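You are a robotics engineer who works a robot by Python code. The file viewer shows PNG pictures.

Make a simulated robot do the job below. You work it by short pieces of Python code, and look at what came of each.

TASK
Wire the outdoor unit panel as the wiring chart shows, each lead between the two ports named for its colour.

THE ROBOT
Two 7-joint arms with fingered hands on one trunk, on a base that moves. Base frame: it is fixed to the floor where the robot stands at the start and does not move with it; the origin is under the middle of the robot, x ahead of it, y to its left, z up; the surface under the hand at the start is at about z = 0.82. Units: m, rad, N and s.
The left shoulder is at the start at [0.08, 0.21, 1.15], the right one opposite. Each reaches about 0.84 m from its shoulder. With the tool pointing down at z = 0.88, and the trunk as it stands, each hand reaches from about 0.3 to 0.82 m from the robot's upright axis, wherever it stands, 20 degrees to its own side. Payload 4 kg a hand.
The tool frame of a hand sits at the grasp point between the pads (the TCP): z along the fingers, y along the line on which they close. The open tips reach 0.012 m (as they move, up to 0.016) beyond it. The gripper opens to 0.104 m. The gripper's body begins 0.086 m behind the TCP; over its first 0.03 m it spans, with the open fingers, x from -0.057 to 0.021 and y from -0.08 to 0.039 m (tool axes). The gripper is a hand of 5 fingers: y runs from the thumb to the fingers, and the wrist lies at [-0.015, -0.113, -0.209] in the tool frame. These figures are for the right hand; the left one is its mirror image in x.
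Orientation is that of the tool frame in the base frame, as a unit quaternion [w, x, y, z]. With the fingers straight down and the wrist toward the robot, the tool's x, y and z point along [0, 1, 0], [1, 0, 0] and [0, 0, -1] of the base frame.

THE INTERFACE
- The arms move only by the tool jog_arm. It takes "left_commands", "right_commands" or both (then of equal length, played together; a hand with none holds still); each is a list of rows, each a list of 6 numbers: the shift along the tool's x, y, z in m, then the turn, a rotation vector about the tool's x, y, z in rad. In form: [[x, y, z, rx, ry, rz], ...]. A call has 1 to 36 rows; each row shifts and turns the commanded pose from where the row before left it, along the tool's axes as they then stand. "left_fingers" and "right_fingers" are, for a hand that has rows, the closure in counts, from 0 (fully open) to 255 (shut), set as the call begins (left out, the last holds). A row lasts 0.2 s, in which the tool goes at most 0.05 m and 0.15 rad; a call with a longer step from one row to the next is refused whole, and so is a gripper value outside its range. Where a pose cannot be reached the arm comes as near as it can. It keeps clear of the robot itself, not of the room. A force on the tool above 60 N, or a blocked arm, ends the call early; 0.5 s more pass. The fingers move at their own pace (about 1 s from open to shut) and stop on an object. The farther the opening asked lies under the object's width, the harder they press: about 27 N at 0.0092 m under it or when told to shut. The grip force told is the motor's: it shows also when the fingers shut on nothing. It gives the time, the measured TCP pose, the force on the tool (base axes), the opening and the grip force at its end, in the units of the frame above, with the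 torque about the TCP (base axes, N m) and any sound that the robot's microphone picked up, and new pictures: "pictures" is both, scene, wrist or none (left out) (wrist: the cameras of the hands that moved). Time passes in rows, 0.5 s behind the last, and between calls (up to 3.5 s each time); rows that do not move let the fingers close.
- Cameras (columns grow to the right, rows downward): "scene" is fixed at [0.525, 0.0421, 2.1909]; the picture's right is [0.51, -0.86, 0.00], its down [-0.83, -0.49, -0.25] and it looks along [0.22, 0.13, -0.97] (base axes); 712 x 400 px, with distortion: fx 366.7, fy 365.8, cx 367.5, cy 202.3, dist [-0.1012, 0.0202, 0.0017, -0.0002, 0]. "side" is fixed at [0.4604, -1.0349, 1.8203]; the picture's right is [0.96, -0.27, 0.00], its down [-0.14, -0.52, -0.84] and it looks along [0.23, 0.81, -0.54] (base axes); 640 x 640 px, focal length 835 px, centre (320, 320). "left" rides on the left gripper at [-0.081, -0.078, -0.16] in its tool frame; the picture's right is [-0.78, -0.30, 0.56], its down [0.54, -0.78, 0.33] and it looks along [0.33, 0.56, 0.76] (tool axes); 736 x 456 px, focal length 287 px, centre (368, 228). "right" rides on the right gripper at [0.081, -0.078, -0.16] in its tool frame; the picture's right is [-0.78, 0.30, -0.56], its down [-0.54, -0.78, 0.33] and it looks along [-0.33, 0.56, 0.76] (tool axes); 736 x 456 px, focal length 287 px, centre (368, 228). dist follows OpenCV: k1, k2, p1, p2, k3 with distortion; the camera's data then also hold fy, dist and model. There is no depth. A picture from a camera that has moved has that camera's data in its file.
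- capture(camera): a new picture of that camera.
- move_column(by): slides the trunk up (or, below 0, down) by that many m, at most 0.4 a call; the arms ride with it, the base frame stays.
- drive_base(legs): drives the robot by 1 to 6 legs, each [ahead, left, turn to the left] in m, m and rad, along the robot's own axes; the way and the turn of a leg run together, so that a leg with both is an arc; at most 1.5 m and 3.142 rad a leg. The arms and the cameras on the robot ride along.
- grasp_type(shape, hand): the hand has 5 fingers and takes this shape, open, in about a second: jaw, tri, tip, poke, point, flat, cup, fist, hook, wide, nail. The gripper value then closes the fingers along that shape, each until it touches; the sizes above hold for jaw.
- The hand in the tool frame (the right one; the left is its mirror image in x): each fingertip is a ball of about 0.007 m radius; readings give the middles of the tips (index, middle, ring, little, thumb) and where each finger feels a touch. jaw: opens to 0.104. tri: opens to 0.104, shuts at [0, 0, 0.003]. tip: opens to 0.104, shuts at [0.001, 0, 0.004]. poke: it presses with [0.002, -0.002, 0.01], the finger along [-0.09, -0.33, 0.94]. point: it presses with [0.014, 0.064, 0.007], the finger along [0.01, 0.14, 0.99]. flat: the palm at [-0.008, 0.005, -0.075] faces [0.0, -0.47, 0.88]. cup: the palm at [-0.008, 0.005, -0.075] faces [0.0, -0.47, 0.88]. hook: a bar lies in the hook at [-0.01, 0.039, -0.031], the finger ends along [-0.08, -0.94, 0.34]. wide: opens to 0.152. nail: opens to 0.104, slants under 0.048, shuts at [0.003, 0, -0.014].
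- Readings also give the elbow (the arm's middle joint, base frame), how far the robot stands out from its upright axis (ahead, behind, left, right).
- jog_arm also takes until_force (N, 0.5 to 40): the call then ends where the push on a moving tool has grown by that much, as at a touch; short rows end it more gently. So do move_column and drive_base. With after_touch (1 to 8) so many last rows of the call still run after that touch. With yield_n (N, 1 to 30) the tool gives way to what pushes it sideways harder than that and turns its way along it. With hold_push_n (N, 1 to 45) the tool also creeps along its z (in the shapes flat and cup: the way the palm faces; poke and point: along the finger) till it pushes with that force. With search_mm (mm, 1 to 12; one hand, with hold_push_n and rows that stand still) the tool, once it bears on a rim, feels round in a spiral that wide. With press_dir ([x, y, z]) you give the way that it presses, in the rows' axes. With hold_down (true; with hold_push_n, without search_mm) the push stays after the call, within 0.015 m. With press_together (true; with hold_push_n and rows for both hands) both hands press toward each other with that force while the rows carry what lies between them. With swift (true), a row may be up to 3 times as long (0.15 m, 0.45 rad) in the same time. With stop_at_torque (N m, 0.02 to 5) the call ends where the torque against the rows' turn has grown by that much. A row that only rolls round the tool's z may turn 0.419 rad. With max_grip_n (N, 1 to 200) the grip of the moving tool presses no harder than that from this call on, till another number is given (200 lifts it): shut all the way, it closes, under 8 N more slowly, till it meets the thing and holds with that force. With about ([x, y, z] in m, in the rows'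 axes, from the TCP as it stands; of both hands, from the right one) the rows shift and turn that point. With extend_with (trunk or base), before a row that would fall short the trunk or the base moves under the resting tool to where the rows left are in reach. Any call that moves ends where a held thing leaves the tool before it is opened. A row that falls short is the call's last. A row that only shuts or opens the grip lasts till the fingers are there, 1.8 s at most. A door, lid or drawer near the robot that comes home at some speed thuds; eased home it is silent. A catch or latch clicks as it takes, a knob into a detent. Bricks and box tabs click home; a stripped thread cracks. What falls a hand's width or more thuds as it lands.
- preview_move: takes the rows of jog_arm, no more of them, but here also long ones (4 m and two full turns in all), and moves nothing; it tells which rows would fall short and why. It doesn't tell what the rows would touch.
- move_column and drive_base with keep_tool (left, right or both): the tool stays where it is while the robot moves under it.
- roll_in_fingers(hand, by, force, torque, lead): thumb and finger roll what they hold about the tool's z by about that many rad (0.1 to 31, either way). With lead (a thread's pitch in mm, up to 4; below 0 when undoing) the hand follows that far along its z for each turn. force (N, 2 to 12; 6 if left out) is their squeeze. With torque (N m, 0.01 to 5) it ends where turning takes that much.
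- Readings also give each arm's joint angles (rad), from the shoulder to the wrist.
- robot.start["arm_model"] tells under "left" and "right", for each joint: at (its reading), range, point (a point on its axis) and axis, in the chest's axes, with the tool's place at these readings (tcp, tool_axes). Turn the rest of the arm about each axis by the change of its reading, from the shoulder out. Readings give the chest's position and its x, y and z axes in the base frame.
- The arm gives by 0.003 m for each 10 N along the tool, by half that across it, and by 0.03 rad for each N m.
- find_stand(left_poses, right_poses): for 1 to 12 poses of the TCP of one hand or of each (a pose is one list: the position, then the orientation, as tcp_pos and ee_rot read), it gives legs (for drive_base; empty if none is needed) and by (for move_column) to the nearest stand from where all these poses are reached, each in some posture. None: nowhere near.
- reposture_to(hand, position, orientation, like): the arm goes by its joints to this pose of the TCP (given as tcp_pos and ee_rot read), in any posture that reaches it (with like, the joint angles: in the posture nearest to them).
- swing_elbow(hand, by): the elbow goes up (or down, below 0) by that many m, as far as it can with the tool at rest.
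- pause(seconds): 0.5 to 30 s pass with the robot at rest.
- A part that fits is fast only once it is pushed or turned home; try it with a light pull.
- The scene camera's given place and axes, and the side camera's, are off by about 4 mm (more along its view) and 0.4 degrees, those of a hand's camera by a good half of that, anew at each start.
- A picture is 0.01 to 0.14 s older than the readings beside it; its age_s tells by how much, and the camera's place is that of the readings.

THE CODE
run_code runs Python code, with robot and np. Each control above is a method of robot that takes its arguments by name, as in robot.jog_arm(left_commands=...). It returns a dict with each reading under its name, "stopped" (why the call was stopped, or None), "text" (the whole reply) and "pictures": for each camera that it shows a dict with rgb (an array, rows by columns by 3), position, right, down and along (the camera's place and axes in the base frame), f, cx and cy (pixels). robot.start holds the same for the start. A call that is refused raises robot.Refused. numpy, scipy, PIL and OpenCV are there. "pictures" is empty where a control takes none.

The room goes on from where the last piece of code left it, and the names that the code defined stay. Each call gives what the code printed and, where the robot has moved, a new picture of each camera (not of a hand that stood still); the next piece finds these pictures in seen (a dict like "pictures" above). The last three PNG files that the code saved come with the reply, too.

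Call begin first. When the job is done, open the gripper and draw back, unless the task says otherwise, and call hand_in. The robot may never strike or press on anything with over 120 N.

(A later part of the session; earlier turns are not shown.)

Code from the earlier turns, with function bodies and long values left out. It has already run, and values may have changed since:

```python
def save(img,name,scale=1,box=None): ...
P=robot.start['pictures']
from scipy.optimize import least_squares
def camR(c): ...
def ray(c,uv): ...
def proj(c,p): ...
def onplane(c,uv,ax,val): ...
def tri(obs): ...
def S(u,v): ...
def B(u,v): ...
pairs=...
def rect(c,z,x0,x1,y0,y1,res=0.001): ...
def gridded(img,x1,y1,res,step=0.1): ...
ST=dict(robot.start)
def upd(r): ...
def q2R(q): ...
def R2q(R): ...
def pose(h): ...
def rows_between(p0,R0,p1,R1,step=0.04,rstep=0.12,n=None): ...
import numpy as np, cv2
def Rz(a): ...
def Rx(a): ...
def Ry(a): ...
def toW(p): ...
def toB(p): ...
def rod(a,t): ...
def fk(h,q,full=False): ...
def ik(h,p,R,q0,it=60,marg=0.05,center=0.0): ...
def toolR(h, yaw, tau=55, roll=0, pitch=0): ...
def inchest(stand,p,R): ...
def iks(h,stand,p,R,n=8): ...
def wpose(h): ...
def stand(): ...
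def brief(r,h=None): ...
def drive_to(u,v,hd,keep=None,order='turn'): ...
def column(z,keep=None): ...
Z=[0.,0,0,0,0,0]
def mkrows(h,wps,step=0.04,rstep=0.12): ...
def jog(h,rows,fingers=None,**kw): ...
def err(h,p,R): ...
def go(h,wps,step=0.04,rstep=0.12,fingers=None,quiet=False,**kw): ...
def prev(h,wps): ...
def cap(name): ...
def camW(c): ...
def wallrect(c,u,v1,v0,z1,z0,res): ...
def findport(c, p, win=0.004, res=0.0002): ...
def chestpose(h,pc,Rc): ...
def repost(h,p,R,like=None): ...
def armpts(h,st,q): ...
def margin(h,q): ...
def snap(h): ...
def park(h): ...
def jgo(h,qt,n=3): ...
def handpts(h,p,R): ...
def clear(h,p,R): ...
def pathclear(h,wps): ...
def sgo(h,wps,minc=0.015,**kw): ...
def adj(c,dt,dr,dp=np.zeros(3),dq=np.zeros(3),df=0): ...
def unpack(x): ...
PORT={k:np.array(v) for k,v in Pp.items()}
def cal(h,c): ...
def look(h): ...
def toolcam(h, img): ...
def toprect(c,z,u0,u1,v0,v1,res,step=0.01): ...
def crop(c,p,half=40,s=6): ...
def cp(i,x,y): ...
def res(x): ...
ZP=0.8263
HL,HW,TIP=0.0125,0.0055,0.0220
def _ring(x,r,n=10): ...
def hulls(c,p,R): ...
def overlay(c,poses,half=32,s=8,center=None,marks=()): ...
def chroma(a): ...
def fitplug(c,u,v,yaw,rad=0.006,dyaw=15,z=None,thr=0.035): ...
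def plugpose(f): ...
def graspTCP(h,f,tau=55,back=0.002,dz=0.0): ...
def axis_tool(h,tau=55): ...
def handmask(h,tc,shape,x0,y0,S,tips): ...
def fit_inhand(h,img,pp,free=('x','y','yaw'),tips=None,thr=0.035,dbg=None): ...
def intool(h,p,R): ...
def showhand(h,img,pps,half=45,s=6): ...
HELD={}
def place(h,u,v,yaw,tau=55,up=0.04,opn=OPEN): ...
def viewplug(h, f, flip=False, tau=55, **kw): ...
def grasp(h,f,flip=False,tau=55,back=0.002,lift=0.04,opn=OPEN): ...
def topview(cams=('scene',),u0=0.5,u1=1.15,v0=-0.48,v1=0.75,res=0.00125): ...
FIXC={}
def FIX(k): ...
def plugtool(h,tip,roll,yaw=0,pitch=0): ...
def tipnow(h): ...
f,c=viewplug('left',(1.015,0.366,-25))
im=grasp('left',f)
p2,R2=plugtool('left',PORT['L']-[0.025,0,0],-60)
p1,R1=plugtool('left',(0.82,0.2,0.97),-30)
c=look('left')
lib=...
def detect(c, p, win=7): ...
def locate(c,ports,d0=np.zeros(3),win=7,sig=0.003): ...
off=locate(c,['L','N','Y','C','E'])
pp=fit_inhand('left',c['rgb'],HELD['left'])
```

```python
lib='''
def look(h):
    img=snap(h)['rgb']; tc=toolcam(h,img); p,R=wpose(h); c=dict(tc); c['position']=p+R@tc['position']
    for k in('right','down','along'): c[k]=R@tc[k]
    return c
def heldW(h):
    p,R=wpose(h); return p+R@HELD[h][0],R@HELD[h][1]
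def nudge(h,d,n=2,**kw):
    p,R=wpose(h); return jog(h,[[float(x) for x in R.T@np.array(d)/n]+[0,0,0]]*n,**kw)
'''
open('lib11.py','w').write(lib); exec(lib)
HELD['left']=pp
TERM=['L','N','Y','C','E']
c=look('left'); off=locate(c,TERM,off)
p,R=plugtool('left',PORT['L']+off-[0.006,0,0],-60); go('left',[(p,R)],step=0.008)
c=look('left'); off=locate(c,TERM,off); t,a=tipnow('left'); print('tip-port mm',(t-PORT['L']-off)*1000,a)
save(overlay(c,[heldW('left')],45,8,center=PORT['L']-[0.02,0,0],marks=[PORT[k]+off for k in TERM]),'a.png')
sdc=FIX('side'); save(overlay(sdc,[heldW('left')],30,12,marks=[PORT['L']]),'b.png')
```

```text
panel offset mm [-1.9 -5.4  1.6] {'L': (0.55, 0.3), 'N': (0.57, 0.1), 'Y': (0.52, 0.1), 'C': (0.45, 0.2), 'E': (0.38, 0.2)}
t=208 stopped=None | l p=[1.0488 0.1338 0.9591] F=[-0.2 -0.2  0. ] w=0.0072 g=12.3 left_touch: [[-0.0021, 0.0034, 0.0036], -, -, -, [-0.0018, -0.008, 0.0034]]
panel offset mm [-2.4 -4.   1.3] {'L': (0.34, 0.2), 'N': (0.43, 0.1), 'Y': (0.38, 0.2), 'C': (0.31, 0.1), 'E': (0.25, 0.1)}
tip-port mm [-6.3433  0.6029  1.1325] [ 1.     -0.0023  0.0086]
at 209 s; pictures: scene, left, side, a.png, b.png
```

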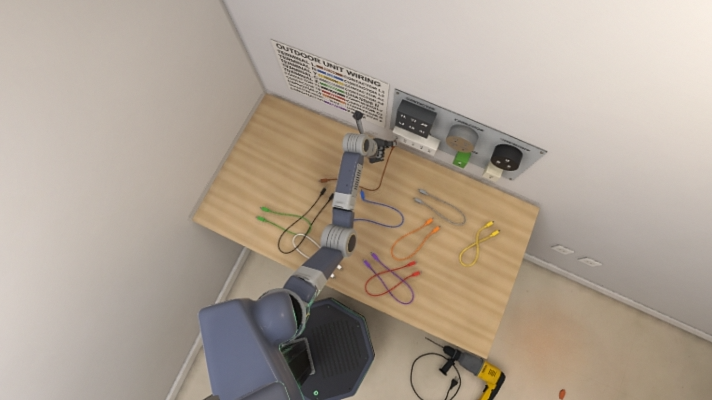

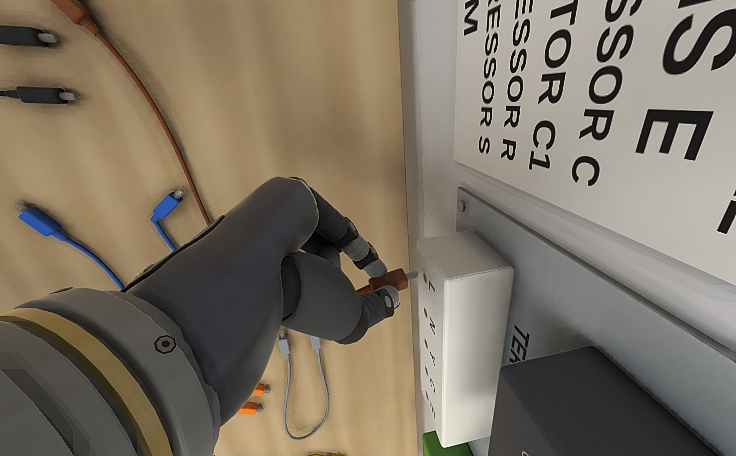

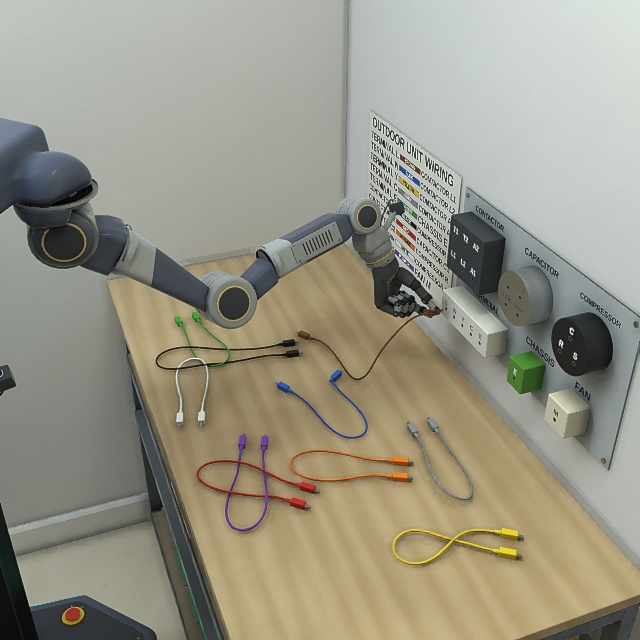

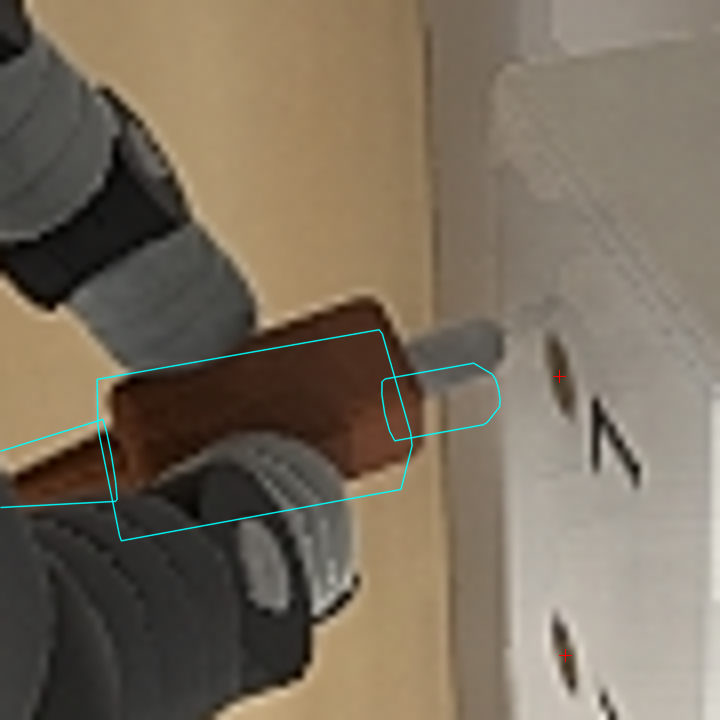

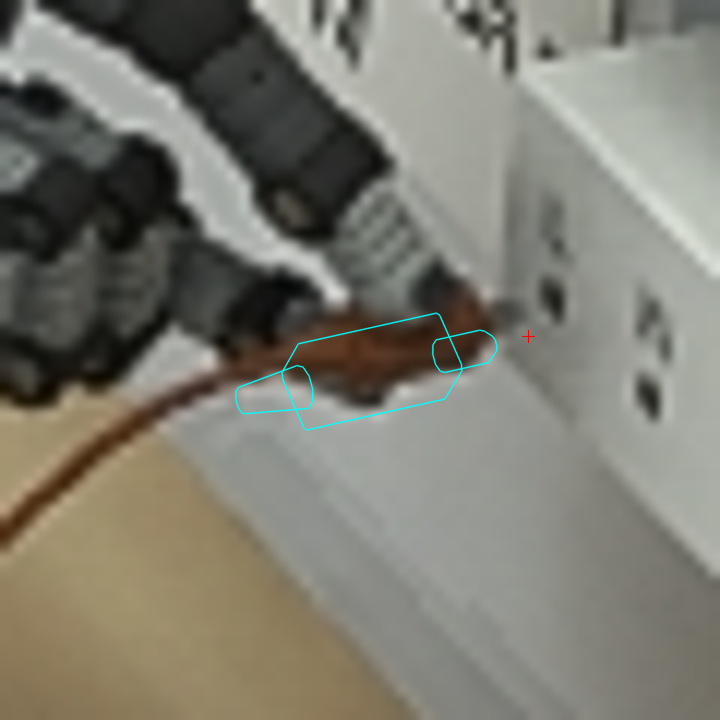

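```python
sd0=camW(P['side']); sc0=camW(P['scene'])
def blob(c,uv,r=2):
    g=c['rgb'].astype(np.float32).mean(2); x,y=int(round(uv[0])),int(round(uv[1]))
    w=g[y-r:y+r+1,x-r:x+r+1]; j,i=np.unravel_index(w.argmin(),w.shape); x+=i-r;y+=j-r
    w=g[y-2:y+3,x-2:x+3]; w=np.clip(np.median(g[y-3:y+4,x-3:x+4])-w-5,0,None); yy,xx=np.mgrid[-2:3,-2:3]
    return np.array([x+(w*xx).sum()/w.sum(),y+(w*yy).sum()/w.sum()])
so={'L':(337,765),'N':(364,795),'Y':(393,824),'C':(423,855),'E':(455,886),'chE':(574,1009),'M':(716,1153),'C1':(555,690),'C2':(596,725),'HERM':(586,787),'FAN':(546,750)}
cor=[(PORT[k],blob(sd0,S(*v),1)) for k,v in so.items()]
tab=[(1.028,0.5418,-3.7),(1.0465,0.1687,93.4),(1.0072,0.1663,92.7)]
def fitfix(c,cor):
    def res(x):
        cc=adj(c,x[:3],x[3:]); return np.r_[np.concatenate([(proj(cc,p)-uv)/0.3 for p,uv in cor]),x[:3]/0.005,x[3:]/0.007]
    s=least_squares(res,np.zeros(6)+1e-6,x_scale=0.001,loss='soft_l1'); print(s.x,np.abs(s.fun[:-6]).max()*0.3); return s.x
for t in tab[1:]:
    ff=fitplug(adj(sd0,np.zeros(3),np.zeros(3)),t[0]+0.005,t[1]+0.008,t[2],rad=0.008,dyaw=3); cor.append((np.array([t[0],t[1],ZP]),proj(sd0,[ff[0],ff[1],ZP])))
FIXC['side']=fitfix(sd0,cor)
cs=[(PORT[k],np.array(B(*pairs[k][1]))) for k in ['L','E','M','C1','C2','HERM']]
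for t in tab:
    ff=fitplug(sc0,t[0],t[1],t[2],rad=0.008,dyaw=3); print(ff); cs.append((np.array([t[0],t[1],ZP]),proj(sc0,[ff[0],ff[1],ZP])))
FIXC['scene']=fitfix(sc0,cs)
c=look('left')
ppA=fit_inhand('left',c['rgb'],HELD['left'],free=('x','y','yaw')); ppB=fit_inhand('left',c['rgb'],HELD['left'],free=('x','y','pitch'))
print(ST['left_fingertips'],ST['left_touch'])
p,R=wpose('left'); sdc=FIX('side')
ws=[(p+R@q[0]-off,R@q[1]) for q in (ppA,ppB)]
save(np.hstack([showhand('left',c['rgb'],[ppA,ppB],45,6),overlay(sdc,ws,18,15,marks=[PORT['L']])]),'a.png')
```

```text
[ 0.0036  0.0025 -0.0027  0.0019  0.0049 -0.0007] 1.3410825578105232
(np.float64(1.0223440804126305), np.float64(0.5458524818099364), np.float64(-3.580197360297891))
(np.float64(1.047256448590225), np.float64(0.16691461255880685), np.float64(93.39614478225973))
(np.float64(1.0073629097166195), np.float64(0.16557443284534568), np.float64(93.5780479329009))
[ 0.0004 -0.0013  0.005  -0.0014 -0.0014 -0.0007] 1.0904210294802397
inhand fit {'x': 0.4, 'y': 1.1, 'yaw': 5.9}
inhand fit {'x': -0.0, 'y': 0.7, 'pitch': -12.2}
[[-0.0012, 0.0073, 0.0045], [0.008, -0.0014, -0.0587], [0.0251, -0.0036, -0.0658], [0.0364, -0.0046, -0.0707], [-0.0016, -0.0129, 0.0033]] [[-0.0006, 0.005, 0.0038], None, None, None, [-0.0019, -0.0075, 0.0031]]
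at 210 s; pictures: scene, side, a.png
```

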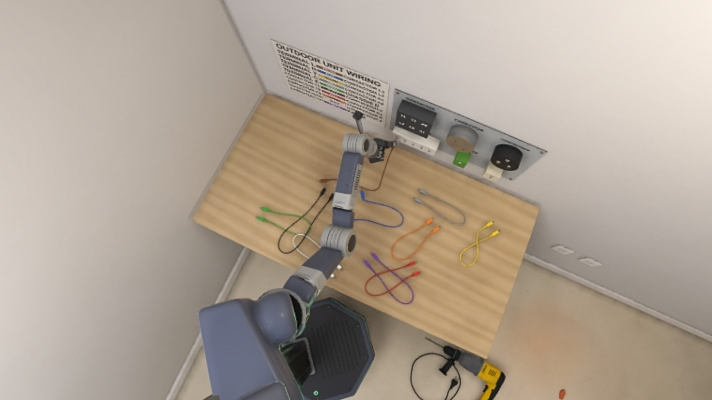

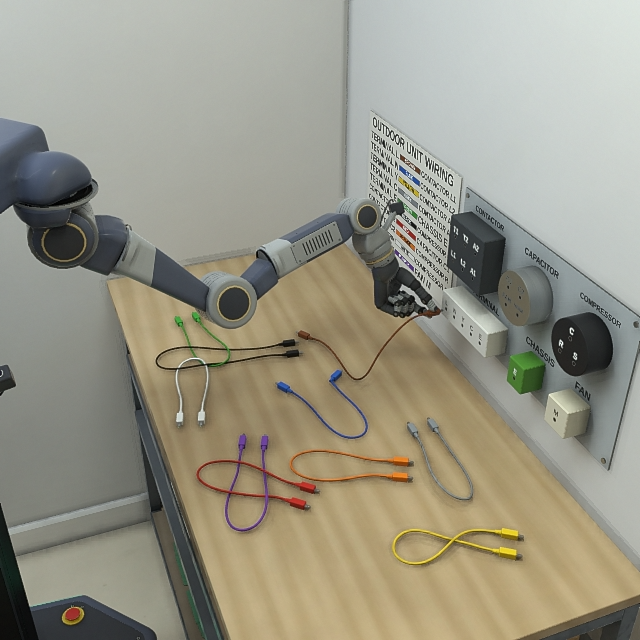

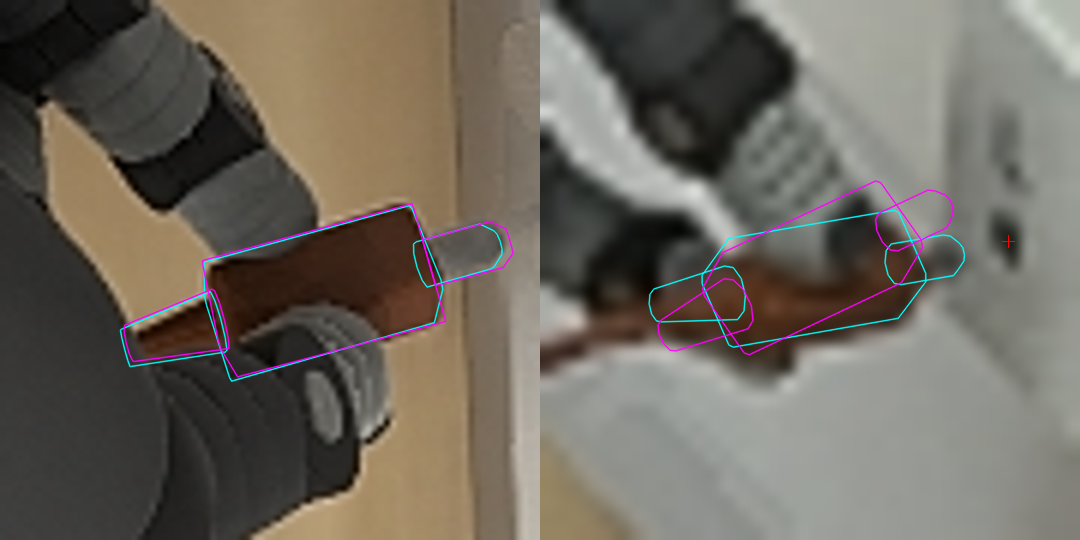

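```python
HELD['left']=ppA
p,R=plugtool('left',PORT['L']+off-[0.006,0,0],-60); go('left',[(p,R)],step=0.003,rstep=0.03,quiet=True)
c=look('left'); off=locate(c,TERM,off); HELD['left']=fit_inhand('left',c['rgb'],HELD['left'])
t,a=tipnow('left'); d=t-PORT['L']-off; print('tip-port mm',d*1000,a)
im1=overlay(c,[heldW('left')],35,7,center=PORT['L']-[0.02,0,0],marks=[PORT['L']+off])
nudge('left',[0,-d[1],-d[2]])
r=nudge('left',[-d[0]+0.012,0,0],18,until_force=3.0); brief(r,'left')
t,a=tipnow('left'); print('tip-port mm',(t-PORT['L']-off)*1000)
c=look('left')
save(np.hstack([im1,overlay(c,[heldW('left')],35,7,center=PORT['L']-[0.02,0,0],marks=[PORT['L']+off])]),'a.png')
```

```text
panel offset mm [-0.2 -5.   0.9] {'L': (0.42, 0.3), 'N': (0.47, 0.3), 'Y': (0.42, 0.2), 'C': (0.33, 0.2), 'E': (0.29, 0.5)}
inhand fit {'x': -0.6, 'y': -0.5, 'yaw': -2.9}
tip-port mm [-6.428   0.0817  0.9299] [ 0.9991 -0.0254  0.0351]
t=214 stopped=stopped in row 10 (left hand): the force on the tool changed by as much as was asked; the commanded pose now lies on the row's line, as far along as the tool got | l p=[1.0575 0.1337 0.9558] F=[-0.5  0.8 -1.1] w=0.0061 g=16.2 left_touch: [[-0.003, 0.0041, 0.0041], -, -, -, [-0.0009, -0.0069, 0.0031]] ; stopped in row 10 (left hand): the force on the tool changed by as much as was asked; the commanded pose now lies on the row's line, as far along as the tool got
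tip-port mm [ 0.0243  1.1415 -1.38  ]
at 215 s; pictures: scene, left, side, a.png
```

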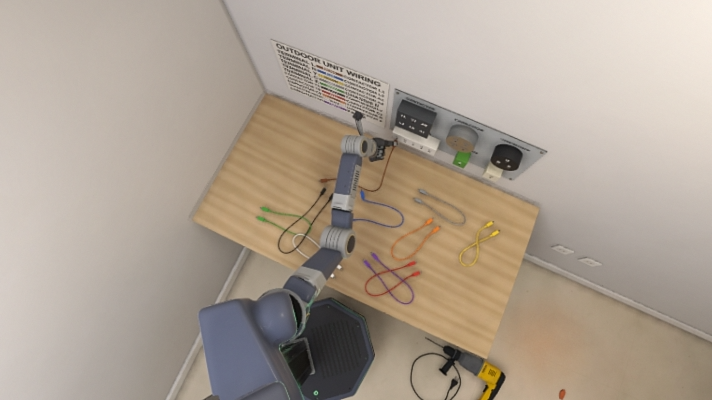

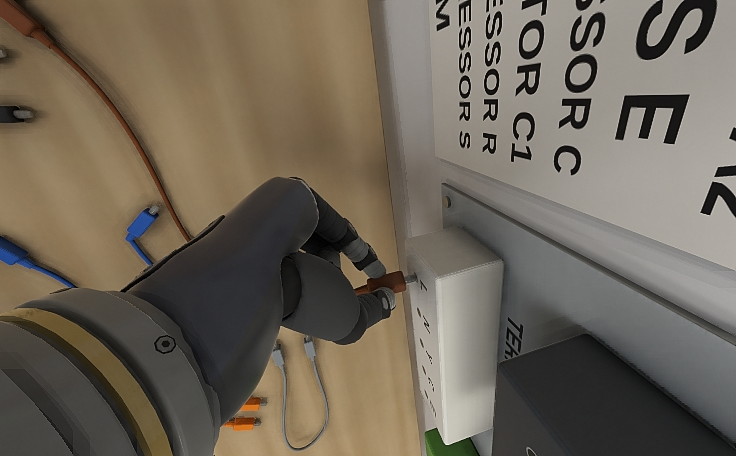

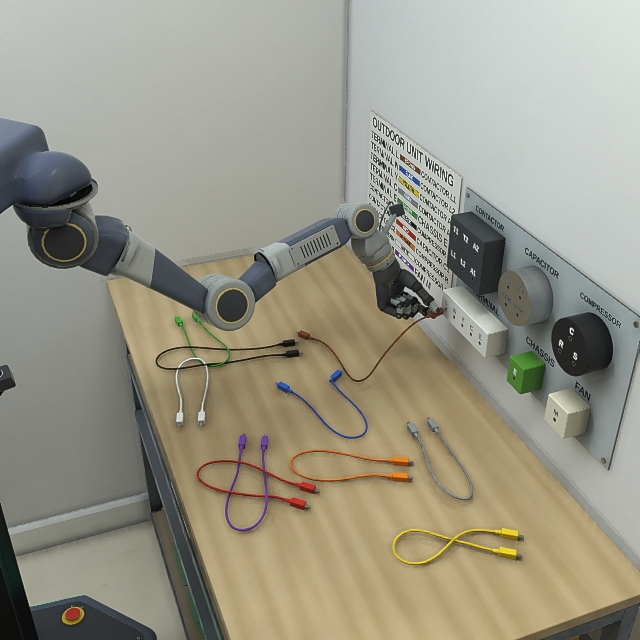

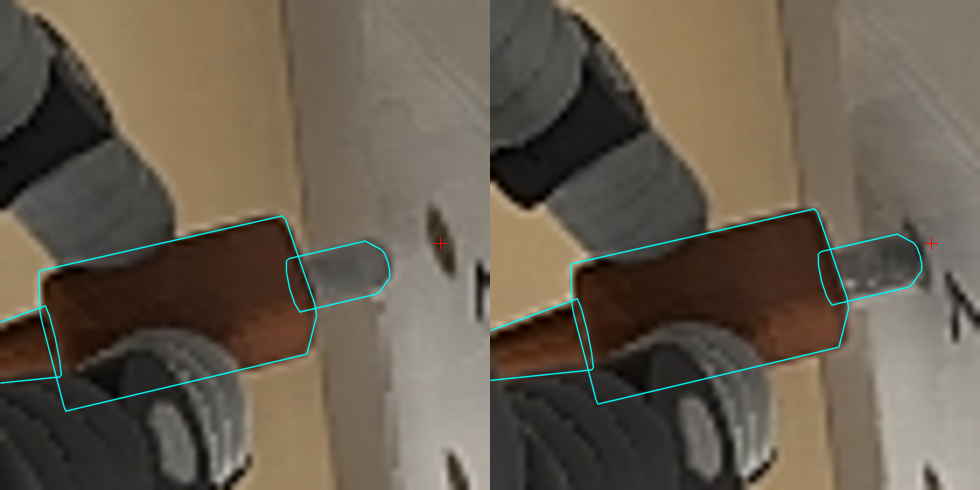

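```python
p0,R0_=wpose('left')
r=jog('left',[Z]*10,hold_push_n=10,search_mm=3,press_dir=[float(x) for x in R0_.T@[1,0,0]]); brief(r,'left')
print((wpose('left')[0]-p0)*1000)
c=look('left')
save(overlay(c,[heldW('left')],35,10,center=PORT['L']-[0.02,0,0],marks=[PORT['L']+off]),'a.png')
```

```text
t=232 stopped=None | l p=[1.0583 0.1328 0.9564] F=[-5.5 -0.2  1.5] w=0.0053 g=27.0 left_touch: [[-0.0008, 0.0041, 0.0034], -, -, -, [-0.0005, -0.0087, 0.0027]] ; the left tool went since the first touch: [0.0006, 0.0003, -0.0008]
[ 2.3779  1.6721 -0.4   ]
at 232 s; pictures: scene, side, a.png
```

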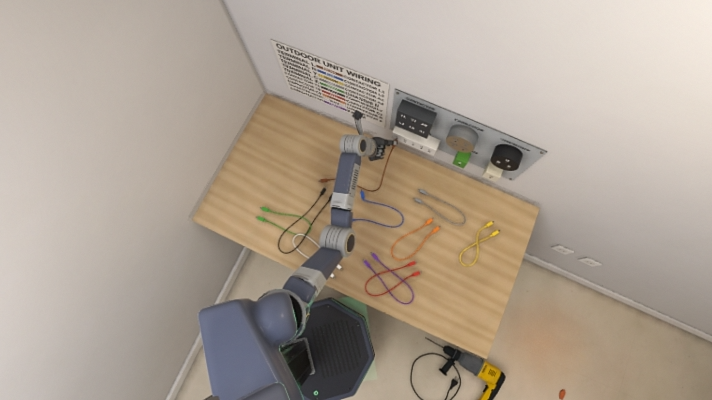

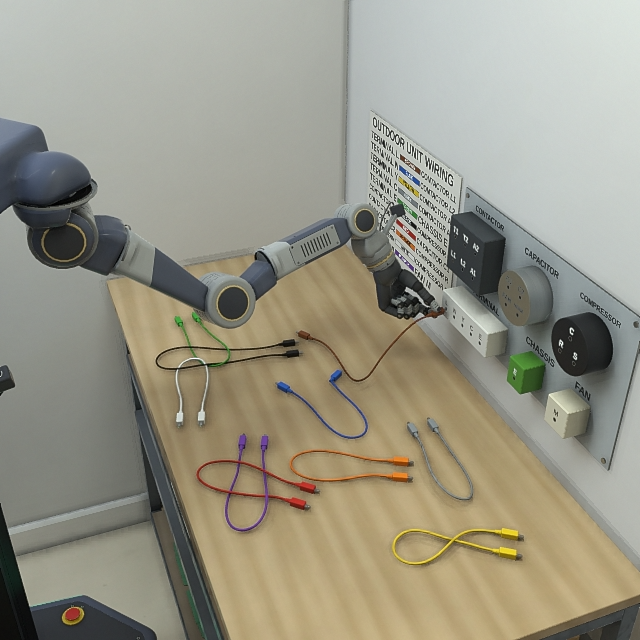

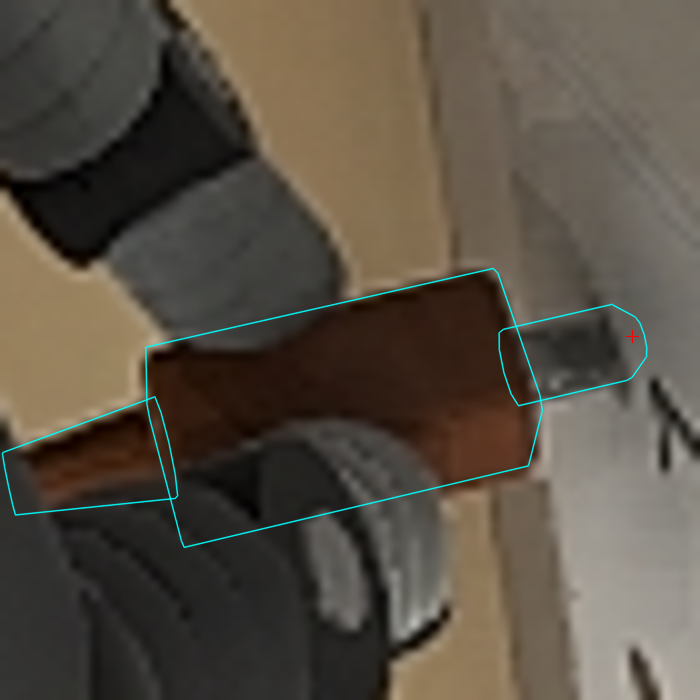

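```python
for i in range(6):
    r=nudge('left',[0.0015,0,0],3); r=upd(robot.pause(seconds=0.5)); brief(r,'left'); print('   T',toW(r['left_torque']),r['left_fingertips'][0],r['left_fingertips'][4])
    if toW(r['left_mean force'])[0]<-18: break
c=look('left')
save(overlay(c,[heldW('left')],35,10,center=PORT['L']-[0.02,0,0],marks=[PORT['L']+off]),'a.png')
```

```text
t=234 stopped=None | l p=[1.0604 0.1331 0.9558] F=[-3.8 -2.5  2.5] w=0.0053 g=27.1 left_touch: [[-0.0005, 0.004, 0.0027], -, -, -, [-0.001, -0.008, 0.0031]]
   T [-0.0229 -0.0279 -0.05  ] [-0.0013, 0.0065, 0.0042] [0.0006, -0.0128, 0.0021]
t=235 stopped=None | l p=[1.0607 0.1332 0.9557] F=[-5.9 -1.4  2.3] w=0.0053 g=26.6 left_touch: [[-0.0008, 0.0037, 0.0034], -, -, -, [0.0001, -0.008, 0.0028]]
   T [-0.0657 -0.0537 -0.03  ] [-0.0013, 0.0065, 0.0042] [0.0006, -0.0128, 0.0021]
t=236 stopped=None | l p=[1.0611 0.1341 0.9548] F=[-8.4 -1.   2.9] w=0.0053 g=27.2 left_touch: [[-0.0016, 0.0042, 0.0029], -, -, -, [-0.0002, -0.0079, 0.0026]]
   T [-0.004  -0.0398 -0.06  ] [-0.0013, 0.0065, 0.0042] [0.0006, -0.0135, 0.0021]
t=237 stopped=None | l p=[1.0614 0.1342 0.9546] F=[-11.1  -0.9   2.9] w=0.0053 g=27.0 left_touch: [[-0.0011, 0.0042, 0.0032], -, -, -, [0.0002, -0.0084, 0.0038]]
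   T [-0.005  -0.0498 -0.06  ] [-0.0013, 0.0065, 0.0042] [0.0009, -0.0133, 0.0017]
t=239 stopped=None | l p=[1.0615 0.134  0.9546] F=[-12.5  -0.4   2. ] w=0.0053 g=26.4 left_touch: [[-0.0015, 0.004, 0.0034], -, -, -, [0.0004, -0.0078, 0.0023]]
   T [-0.0458 -0.0557 -0.06  ] [-0.0013, 0.0065, 0.0042] [0.0005, -0.0122, 0.0013]
t=240 stopped=None | l p=[1.0612 0.1331 0.9547] F=[-16.7   0.6   1.7] w=0.0053 g=27.2 left_touch: [[-0.0006, 0.005, 0.0025], -, -, -, [0.0, -0.0086, 0.003]]
   T [-0.0159 -0.0587 -0.08  ] [-0.0007, 0.0079, 0.0043] [0.0005, -0.0122, 0.0013]
at 240 s; pictures: scene, side, a.png
```

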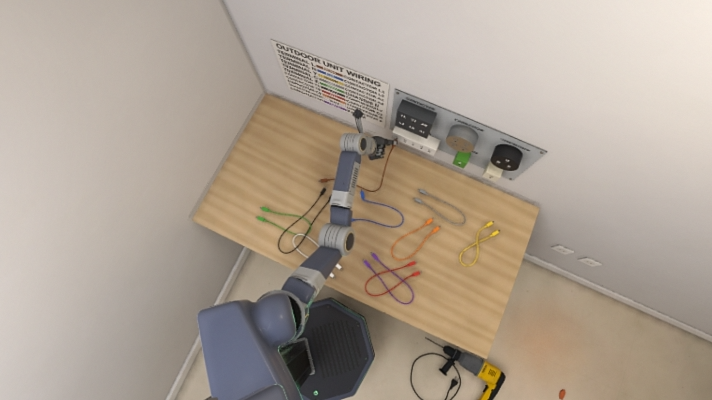

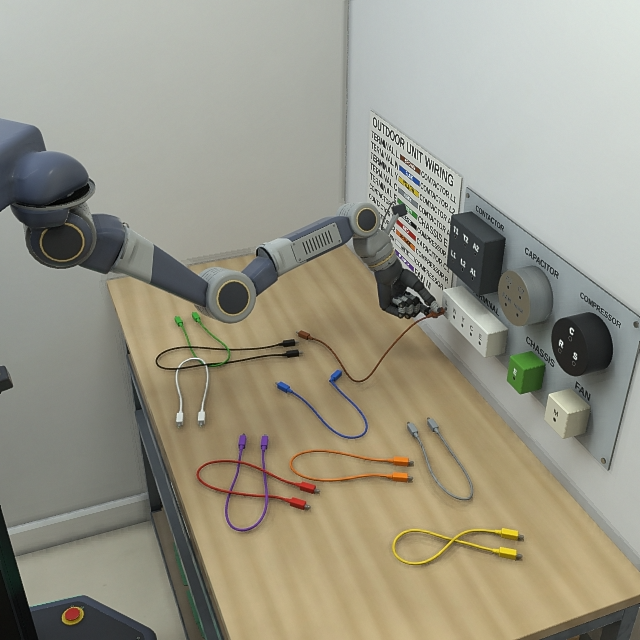

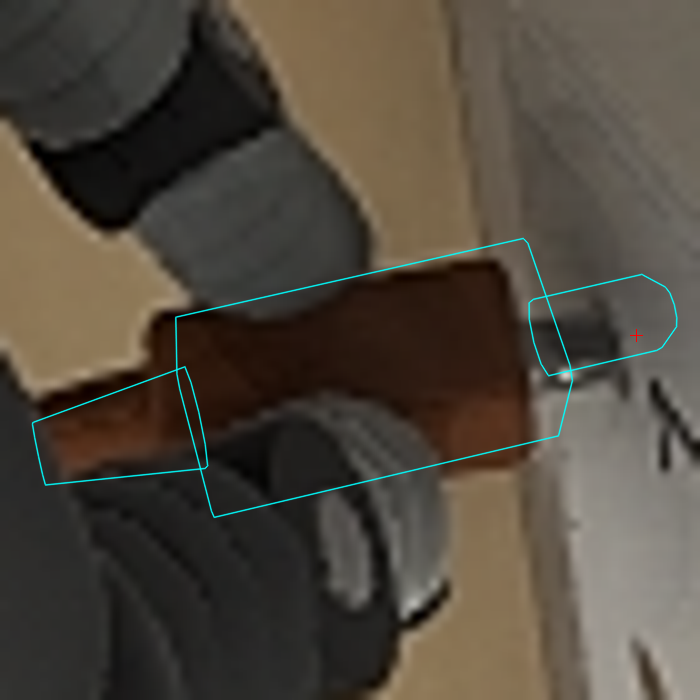

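```python
r=nudge('left',[-0.006,0,0],4); r=upd(robot.pause(seconds=0.5)); brief(r,'left')
c=look('left'); off=locate(c,['N','Y','C','E'],off)
sdc=FIX('side')
ideal=lambda o,dep:(PORT['L']+o+[dep-TIP,0,0],Rx(np.radians(-60)))
a=overlay(c,[ideal(off,0.0035)],30,10,center=PORT['L']-[0.02,0,0],marks=[PORT['L']+off])
b=overlay(sdc,[ideal(0,0.0035)],20,15,marks=[PORT['L']])
save(np.vstack([np.hstack([a,b]),np.hstack([crop(c,PORT['L']-[0.02,0,0],30,10)[0],crop(sdc,ideal(0,0.0035)[0],20,15)[0]])]),'a.png')
```

```text
t=242 stopped=None | l p=[1.0597 0.1346 0.9559] F=[-7.7 -1.5  2.1] w=0.0053 g=27.3 left_touch: [[-0.001, 0.0038, 0.0031], -, -, -, [-0.0003, -0.0078, 0.0036]]
panel offset mm [-1.9 -5.7  0.2] {'N': (0.38, 0.2), 'Y': (0.32, 0.2), 'C': (0.26, 0.2), 'E': (0.22, 0.4)}
at 242 s; pictures: scene, side, a.png
```

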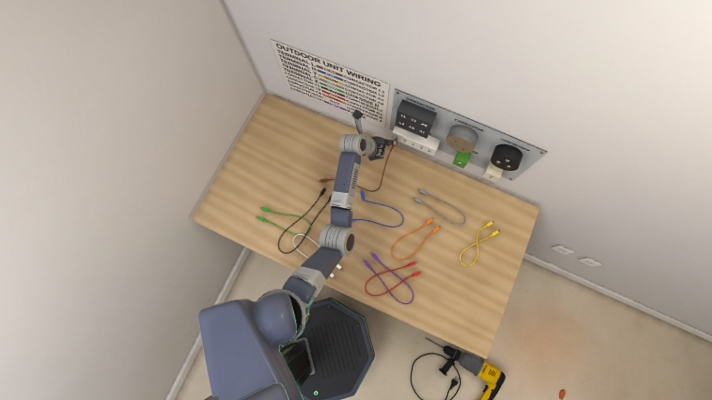

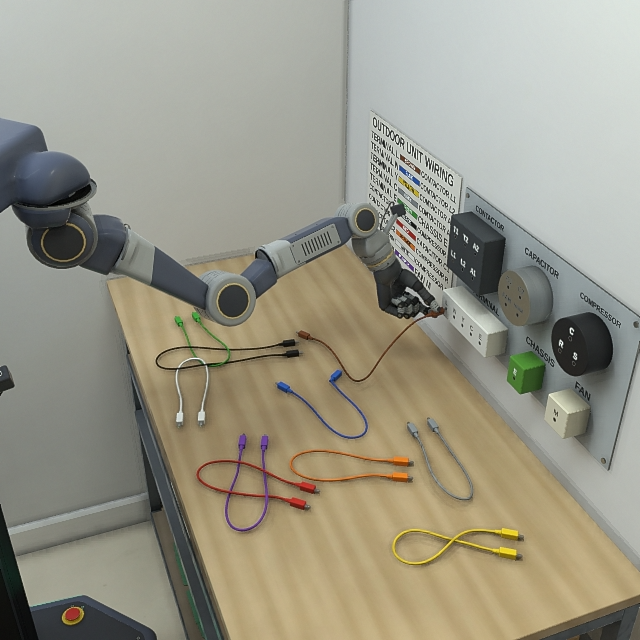

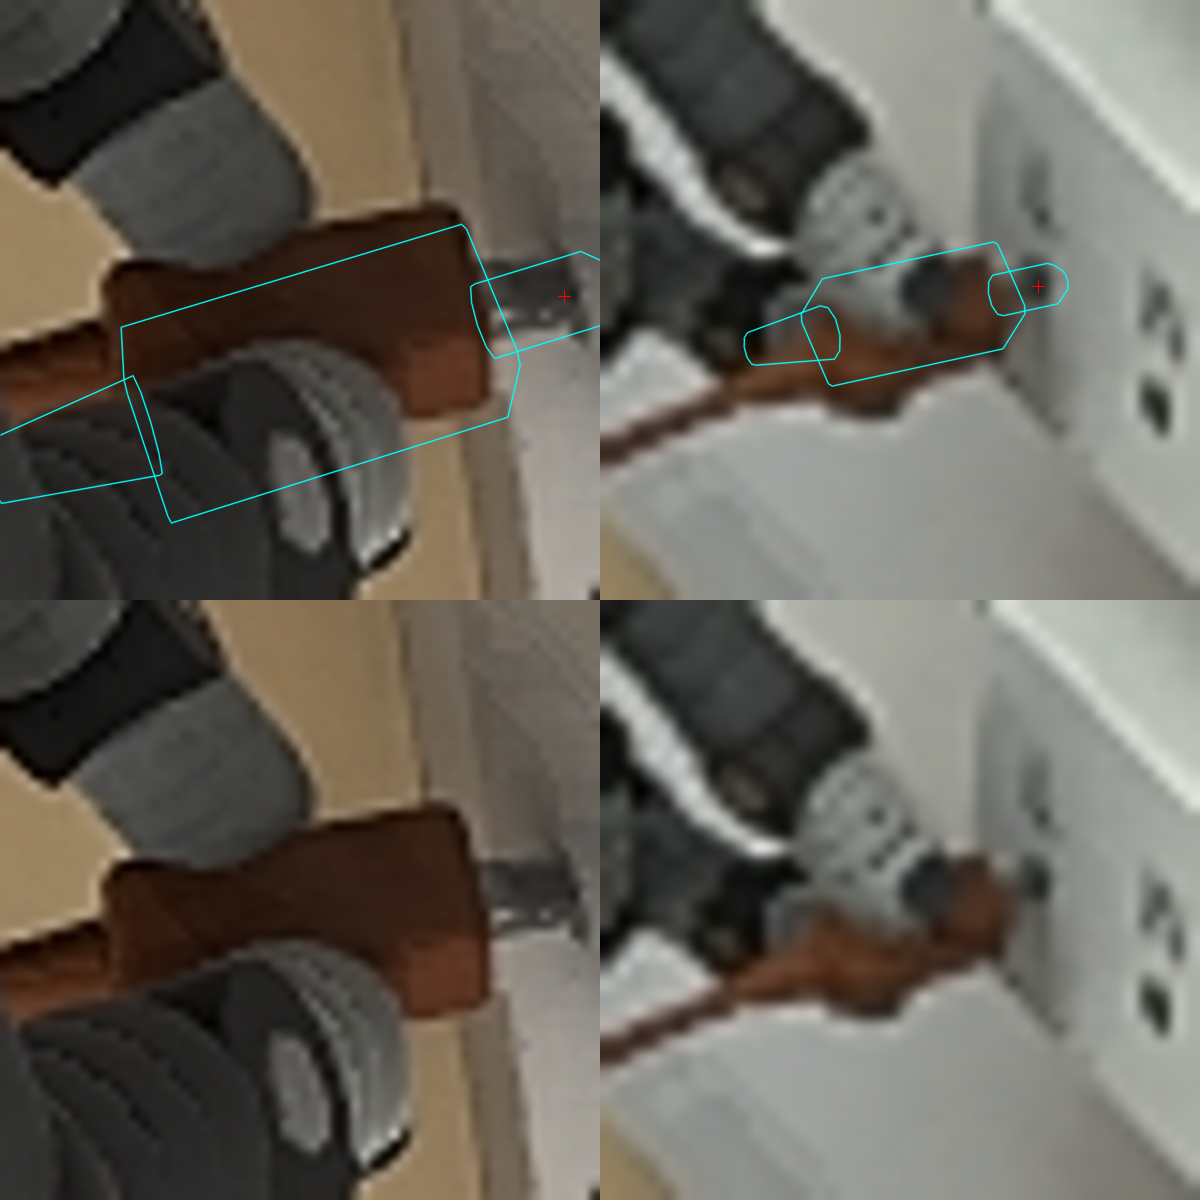

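```python
r=nudge('left',[-0.001,-0.0015,0.003],4); r=upd(robot.pause(seconds=0.5)); brief(r,'left')
c=look('left'); off=locate(c,['N','Y','C','E'],off)
a=overlay(c,[ideal(off,0.003)],30,10,center=PORT['L']-[0.02,0,0],marks=[PORT['L']+off])
for i in range(5):
    r=nudge('left',[0.002,0,0],3); r=upd(robot.pause(seconds=0.5)); brief(r,'left')
    if toW(r['left_mean force'])[0]<-15: break
c=look('left')
b=overlay(c,[ideal(off,0.003)],30,10,center=PORT['L']-[0.02,0,0],marks=[PORT['L']+off])
save(np.hstack([a,b]),'a.png')
```

```text
t=244 stopped=None | l p=[1.0608 0.1349 0.9561] F=[-6.3 -0.9  1.7] w=0.0053 g=27.0 left_touch: [[-0.0015, 0.0036, 0.0029], -, -, -, [-0.0018, -0.0082, 0.0037]]
panel offset mm [-0.7 -2.2  0.9] {'N': (0.37, 0.0), 'Y': (0.32, 0.1), 'C': (0.26, 0.1), 'E': (0.22, 0.1)}
t=246 stopped=None | l p=[1.0613 0.1336 0.9574] F=[-8.4 -0.1  0.5] w=0.0053 g=26.6 left_touch: [[-0.0006, 0.0036, 0.0029], -, -, -, [-0.0026, -0.008, 0.003]]
t=247 stopped=None | l p=[1.0608 0.1329 0.957 ] F=[-11.5   0.5   2.2] w=0.0054 g=26.5 left_touch: [[-0.0014, 0.0039, 0.0029], -, -, -, [-0.001, -0.0081, 0.0024]]
t=248 stopped=None | l p=[1.0616 0.1332 0.9573] F=[-14.3   0.4   1.5] w=0.0054 g=27.2 left_touch: [[-0.001, 0.0037, 0.0033], -, -, -, [0.0003, -0.0078, 0.0037]]
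t=250 stopped=None | l p=[1.065  0.1328 0.9567] F=[-15.4   1.4   1.7] w=0.0054 g=27.5 left_touch: [[-0.0011, 0.004, 0.0035], -, -, -, [0.0029, -0.0087, 0.0019]]
at 250 s; pictures: scene, left, side, a.png
```

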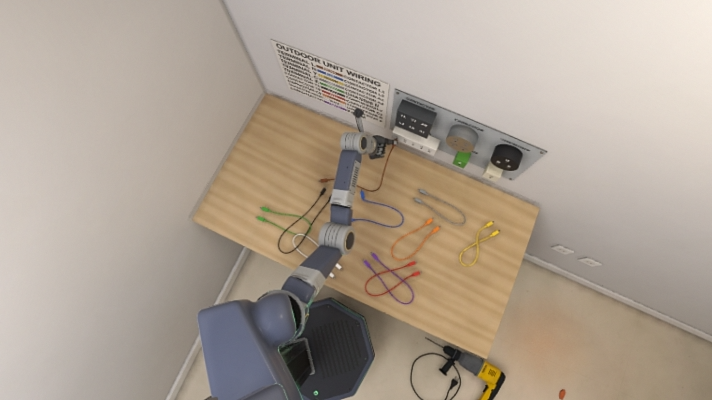

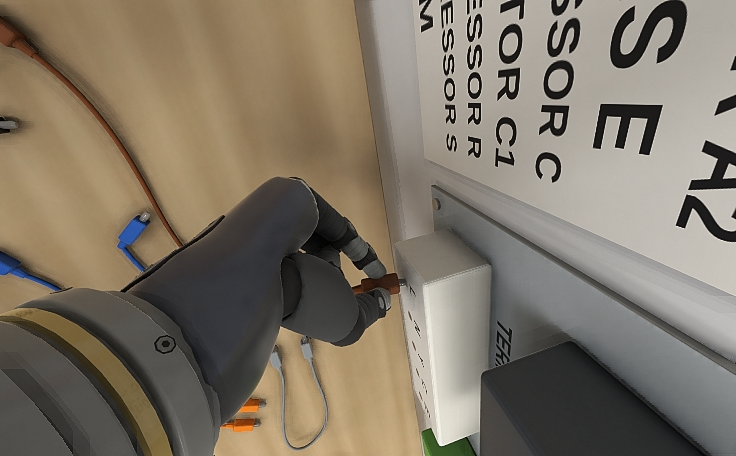

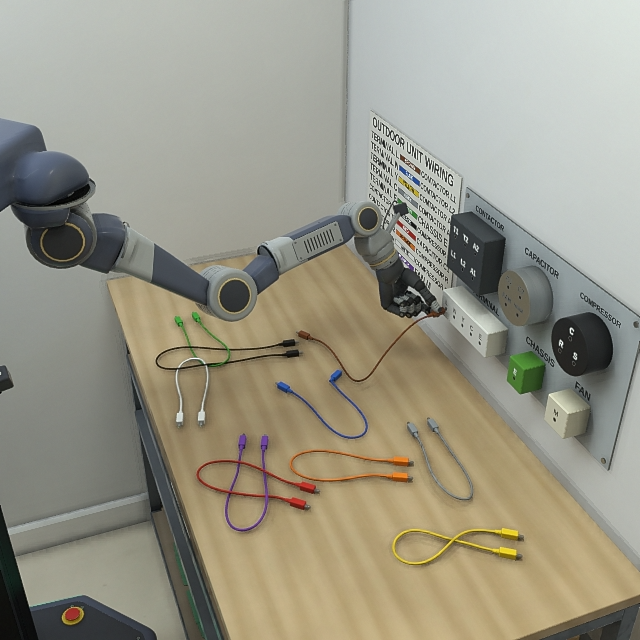

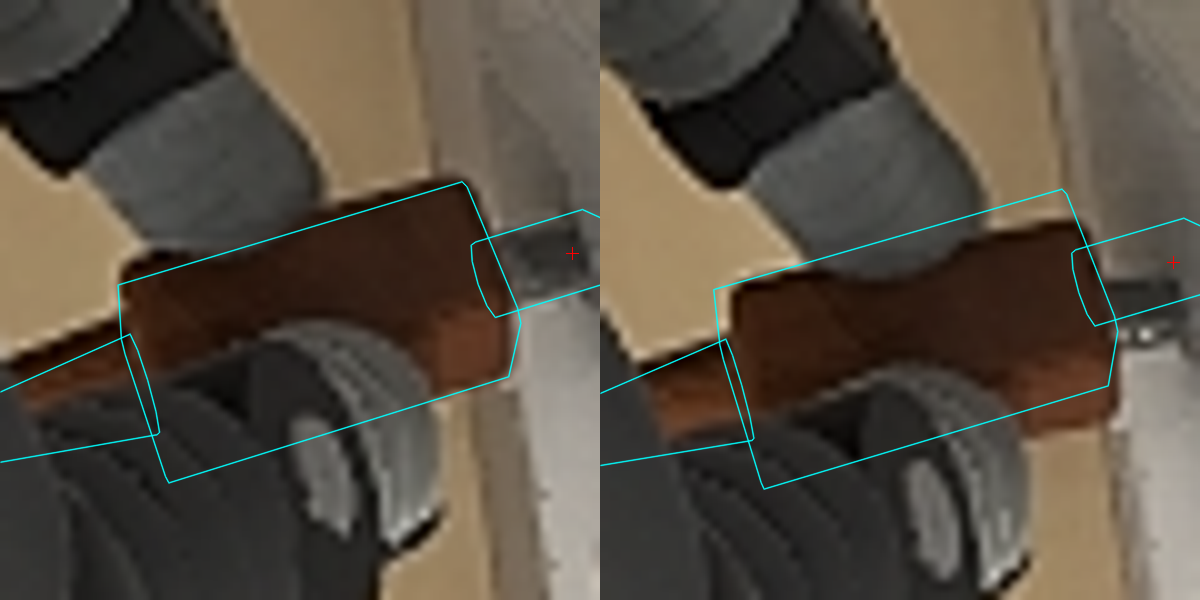

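```python
def turn_about(h,pt,rv,n=4):
    p,R=wpose(h); return jog(h,[[0,0,0]+[float(x) for x in R.T@np.array(rv)/n]]*n,about=[float(x) for x in R.T@(np.array(pt)-p)])
n=Rx(np.radians(-60))@[0,0,1]
r=turn_about('left',PORT['L']+off,n*np.radians(6)); r=upd(robot.pause(seconds=0.5)); brief(r,'left')
c=look('left')
a=overlay(c,[ideal(off,0.005)],30,10,center=PORT['L']-[0.02,0,0],marks=[PORT['L']+off])
for i in range(3):
    r=nudge('left',[0.002,0,0],3); brief(r,'left'); r=upd(robot.pause(seconds=0.5)); brief(r,'left')
    if toW(r['left_mean force'])[0]<-19: break
c=look('left')
b=overlay(c,[ideal(off,0.005)],30,10,center=PORT['L']-[0.02,0,0],marks=[PORT['L']+off])
save(np.hstack([a,b]),'a.png')
```

```text
t=252 stopped=None | l p=[1.0657 0.1347 0.957 ] F=[-13.9   1.9  -0.4] w=0.0055 g=27.1 left_touch: [[-0.0015, 0.0046, 0.0039], -, -, -, [0.0019, -0.0071, 0.002]]
t=254 stopped=None | l p=[1.0645 0.1351 0.9589] F=[-14.6   2.5   1. ] w=0.0054 g=27.5 left_touch: [[0.0004, 0.0039, 0.0045], -, -, -, [0.0035, -0.0073, 0.0022]]
t=254 stopped=None | l p=[1.0668 0.1349 0.958 ] F=[-14.8   2.9   1.3] w=0.0053 g=26.8 left_touch: [[0.0007, 0.0035, 0.0039], -, -, -, [0.0057, -0.0068, 0.0024]]
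t=255 stopped=None | l p=[1.0673 0.1348 0.958 ] F=[-16.    3.2   0.7] w=0.0053 g=27.2 left_touch: [[0.0002, 0.0049, 0.0038], -, -, -, [0.0047, -0.007, 0.0024]]
t=255 stopped=None | l p=[1.0673 0.1348 0.958 ] F=[-16.5   2.9   0.6] w=0.0053 g=27.2 left_touch: [[0.0003, 0.0032, 0.0044], -, -, -, [0.0057, -0.0059, 0.0028]]
t=256 stopped=None | l p=[1.0704 0.1348 0.9583] F=[-16.1   3.    0.6] w=0.0052 g=27.2 left_touch: [[-0.0004, 0.0045, 0.004], -, -, -, [0.007, -0.0057, 0.0014]]
t=257 stopped=None | l p=[1.0705 0.1349 0.9584] F=[-16.1   3.1   0.8] w=0.0052 g=27.2 left_touch: [[0.0004, 0.0039, 0.0038], -, -, -, [0.0073, -0.006, 0.0017]]
at 257 s; pictures: scene, left, side, a.png
```

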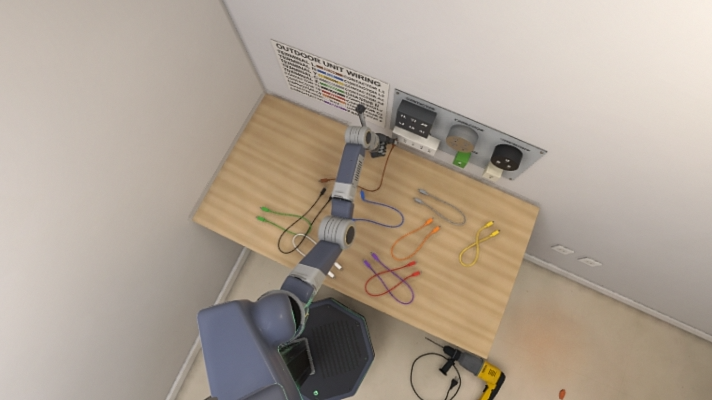

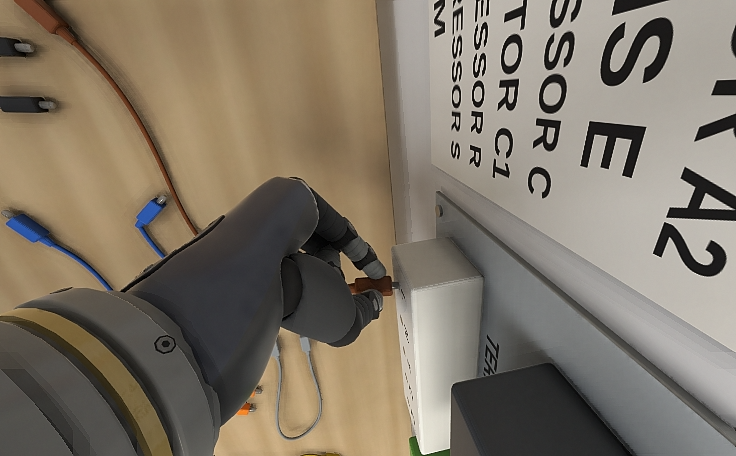

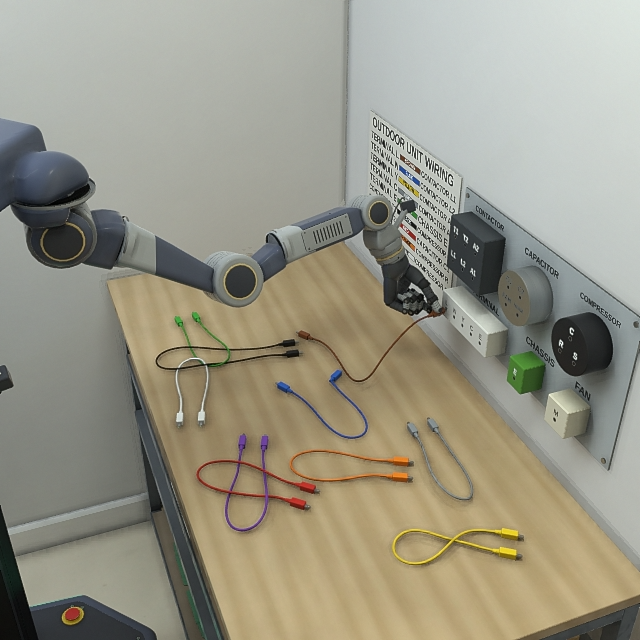

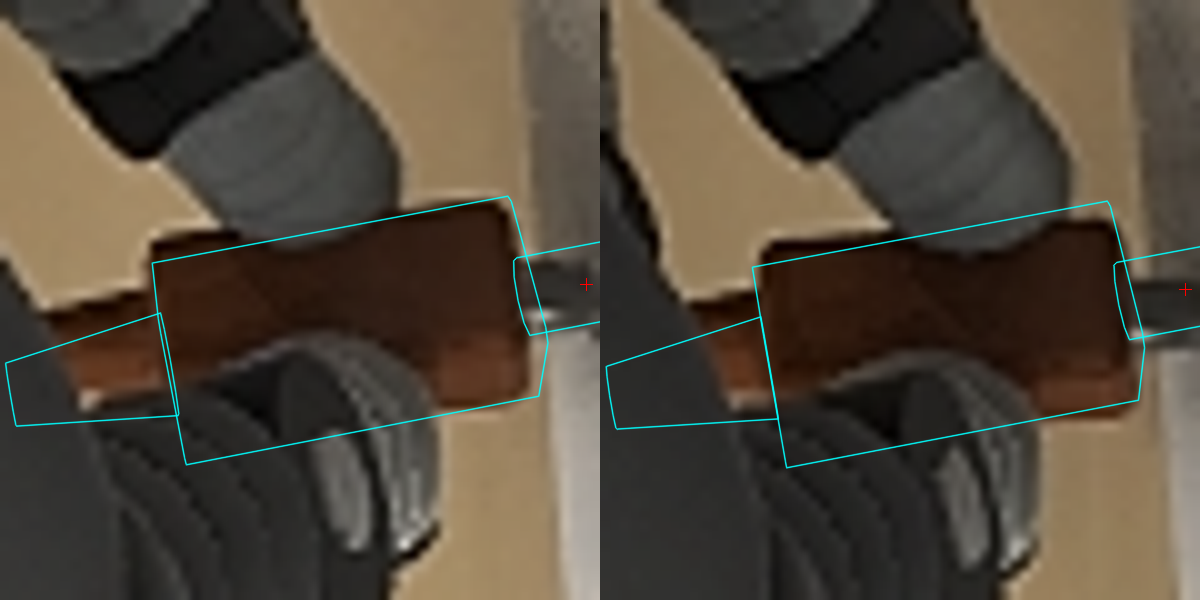

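```python
ims=[]
for i in range(7):
    r=nudge('left',[-0.003,0,0],3); r=upd(robot.pause(seconds=0.5)); brief(r,'left')
    F=toW(r['left_mean force'])
    c=look('left'); ims.append(crop(c,PORT['L']+off-[0.015,0,0],30,5)[0])
    if F[0]>2.0: break
    if i>=5 and abs(F[0])<0.7: break
while len(ims)%4: ims.append(ims[0]*0)
save(np.vstack([np.hstack(ims[i:i+4]) for i in range(0,len(ims),4)]),'a.png')
```

```text
t=259 stopped=None | l p=[1.0685 0.1351 0.9583] F=[-11.3   3.    0.1] w=0.0052 g=26.6 left_touch: [[-0.0007, 0.0041, 0.0036], -, -, -, [0.0063, -0.0063, 0.0008]]
t=260 stopped=None | l p=[1.0678 0.134  0.9573] F=[-9.4  3.4  0.6] w=0.0052 g=27.4 left_touch: [[-0.0003, 0.0034, 0.0035], -, -, -, [0.0044, -0.0068, 0.0008]]
t=262 stopped=None | l p=[1.0668 0.1336 0.9585] F=[-3.3  1.7 -0.1] w=0.0052 g=27.2 left_touch: [[0.0001, 0.004, 0.0043], -, -, -, [0.0038, -0.0068, 0.0017]]
t=264 stopped=None | l p=[1.0656 0.1325 0.9596] F=[ 0.9  2.2 -0.3] w=0.0054 g=26.8 left_touch: [[-0.0005, 0.0036, 0.0039], -, -, -, [0.0034, -0.0072, 0.0017]]
t=266 stopped=None | l p=[1.0647 0.1328 0.9591] F=[ 6.7  2.1 -1.2] w=0.0053 g=27.0 left_touch: [[-0.0009, 0.0031, 0.0039], -, -, -, [0.0031, -0.0072, 0.002]]
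at 267 s; pictures: scene, right, left, side, a.png
```

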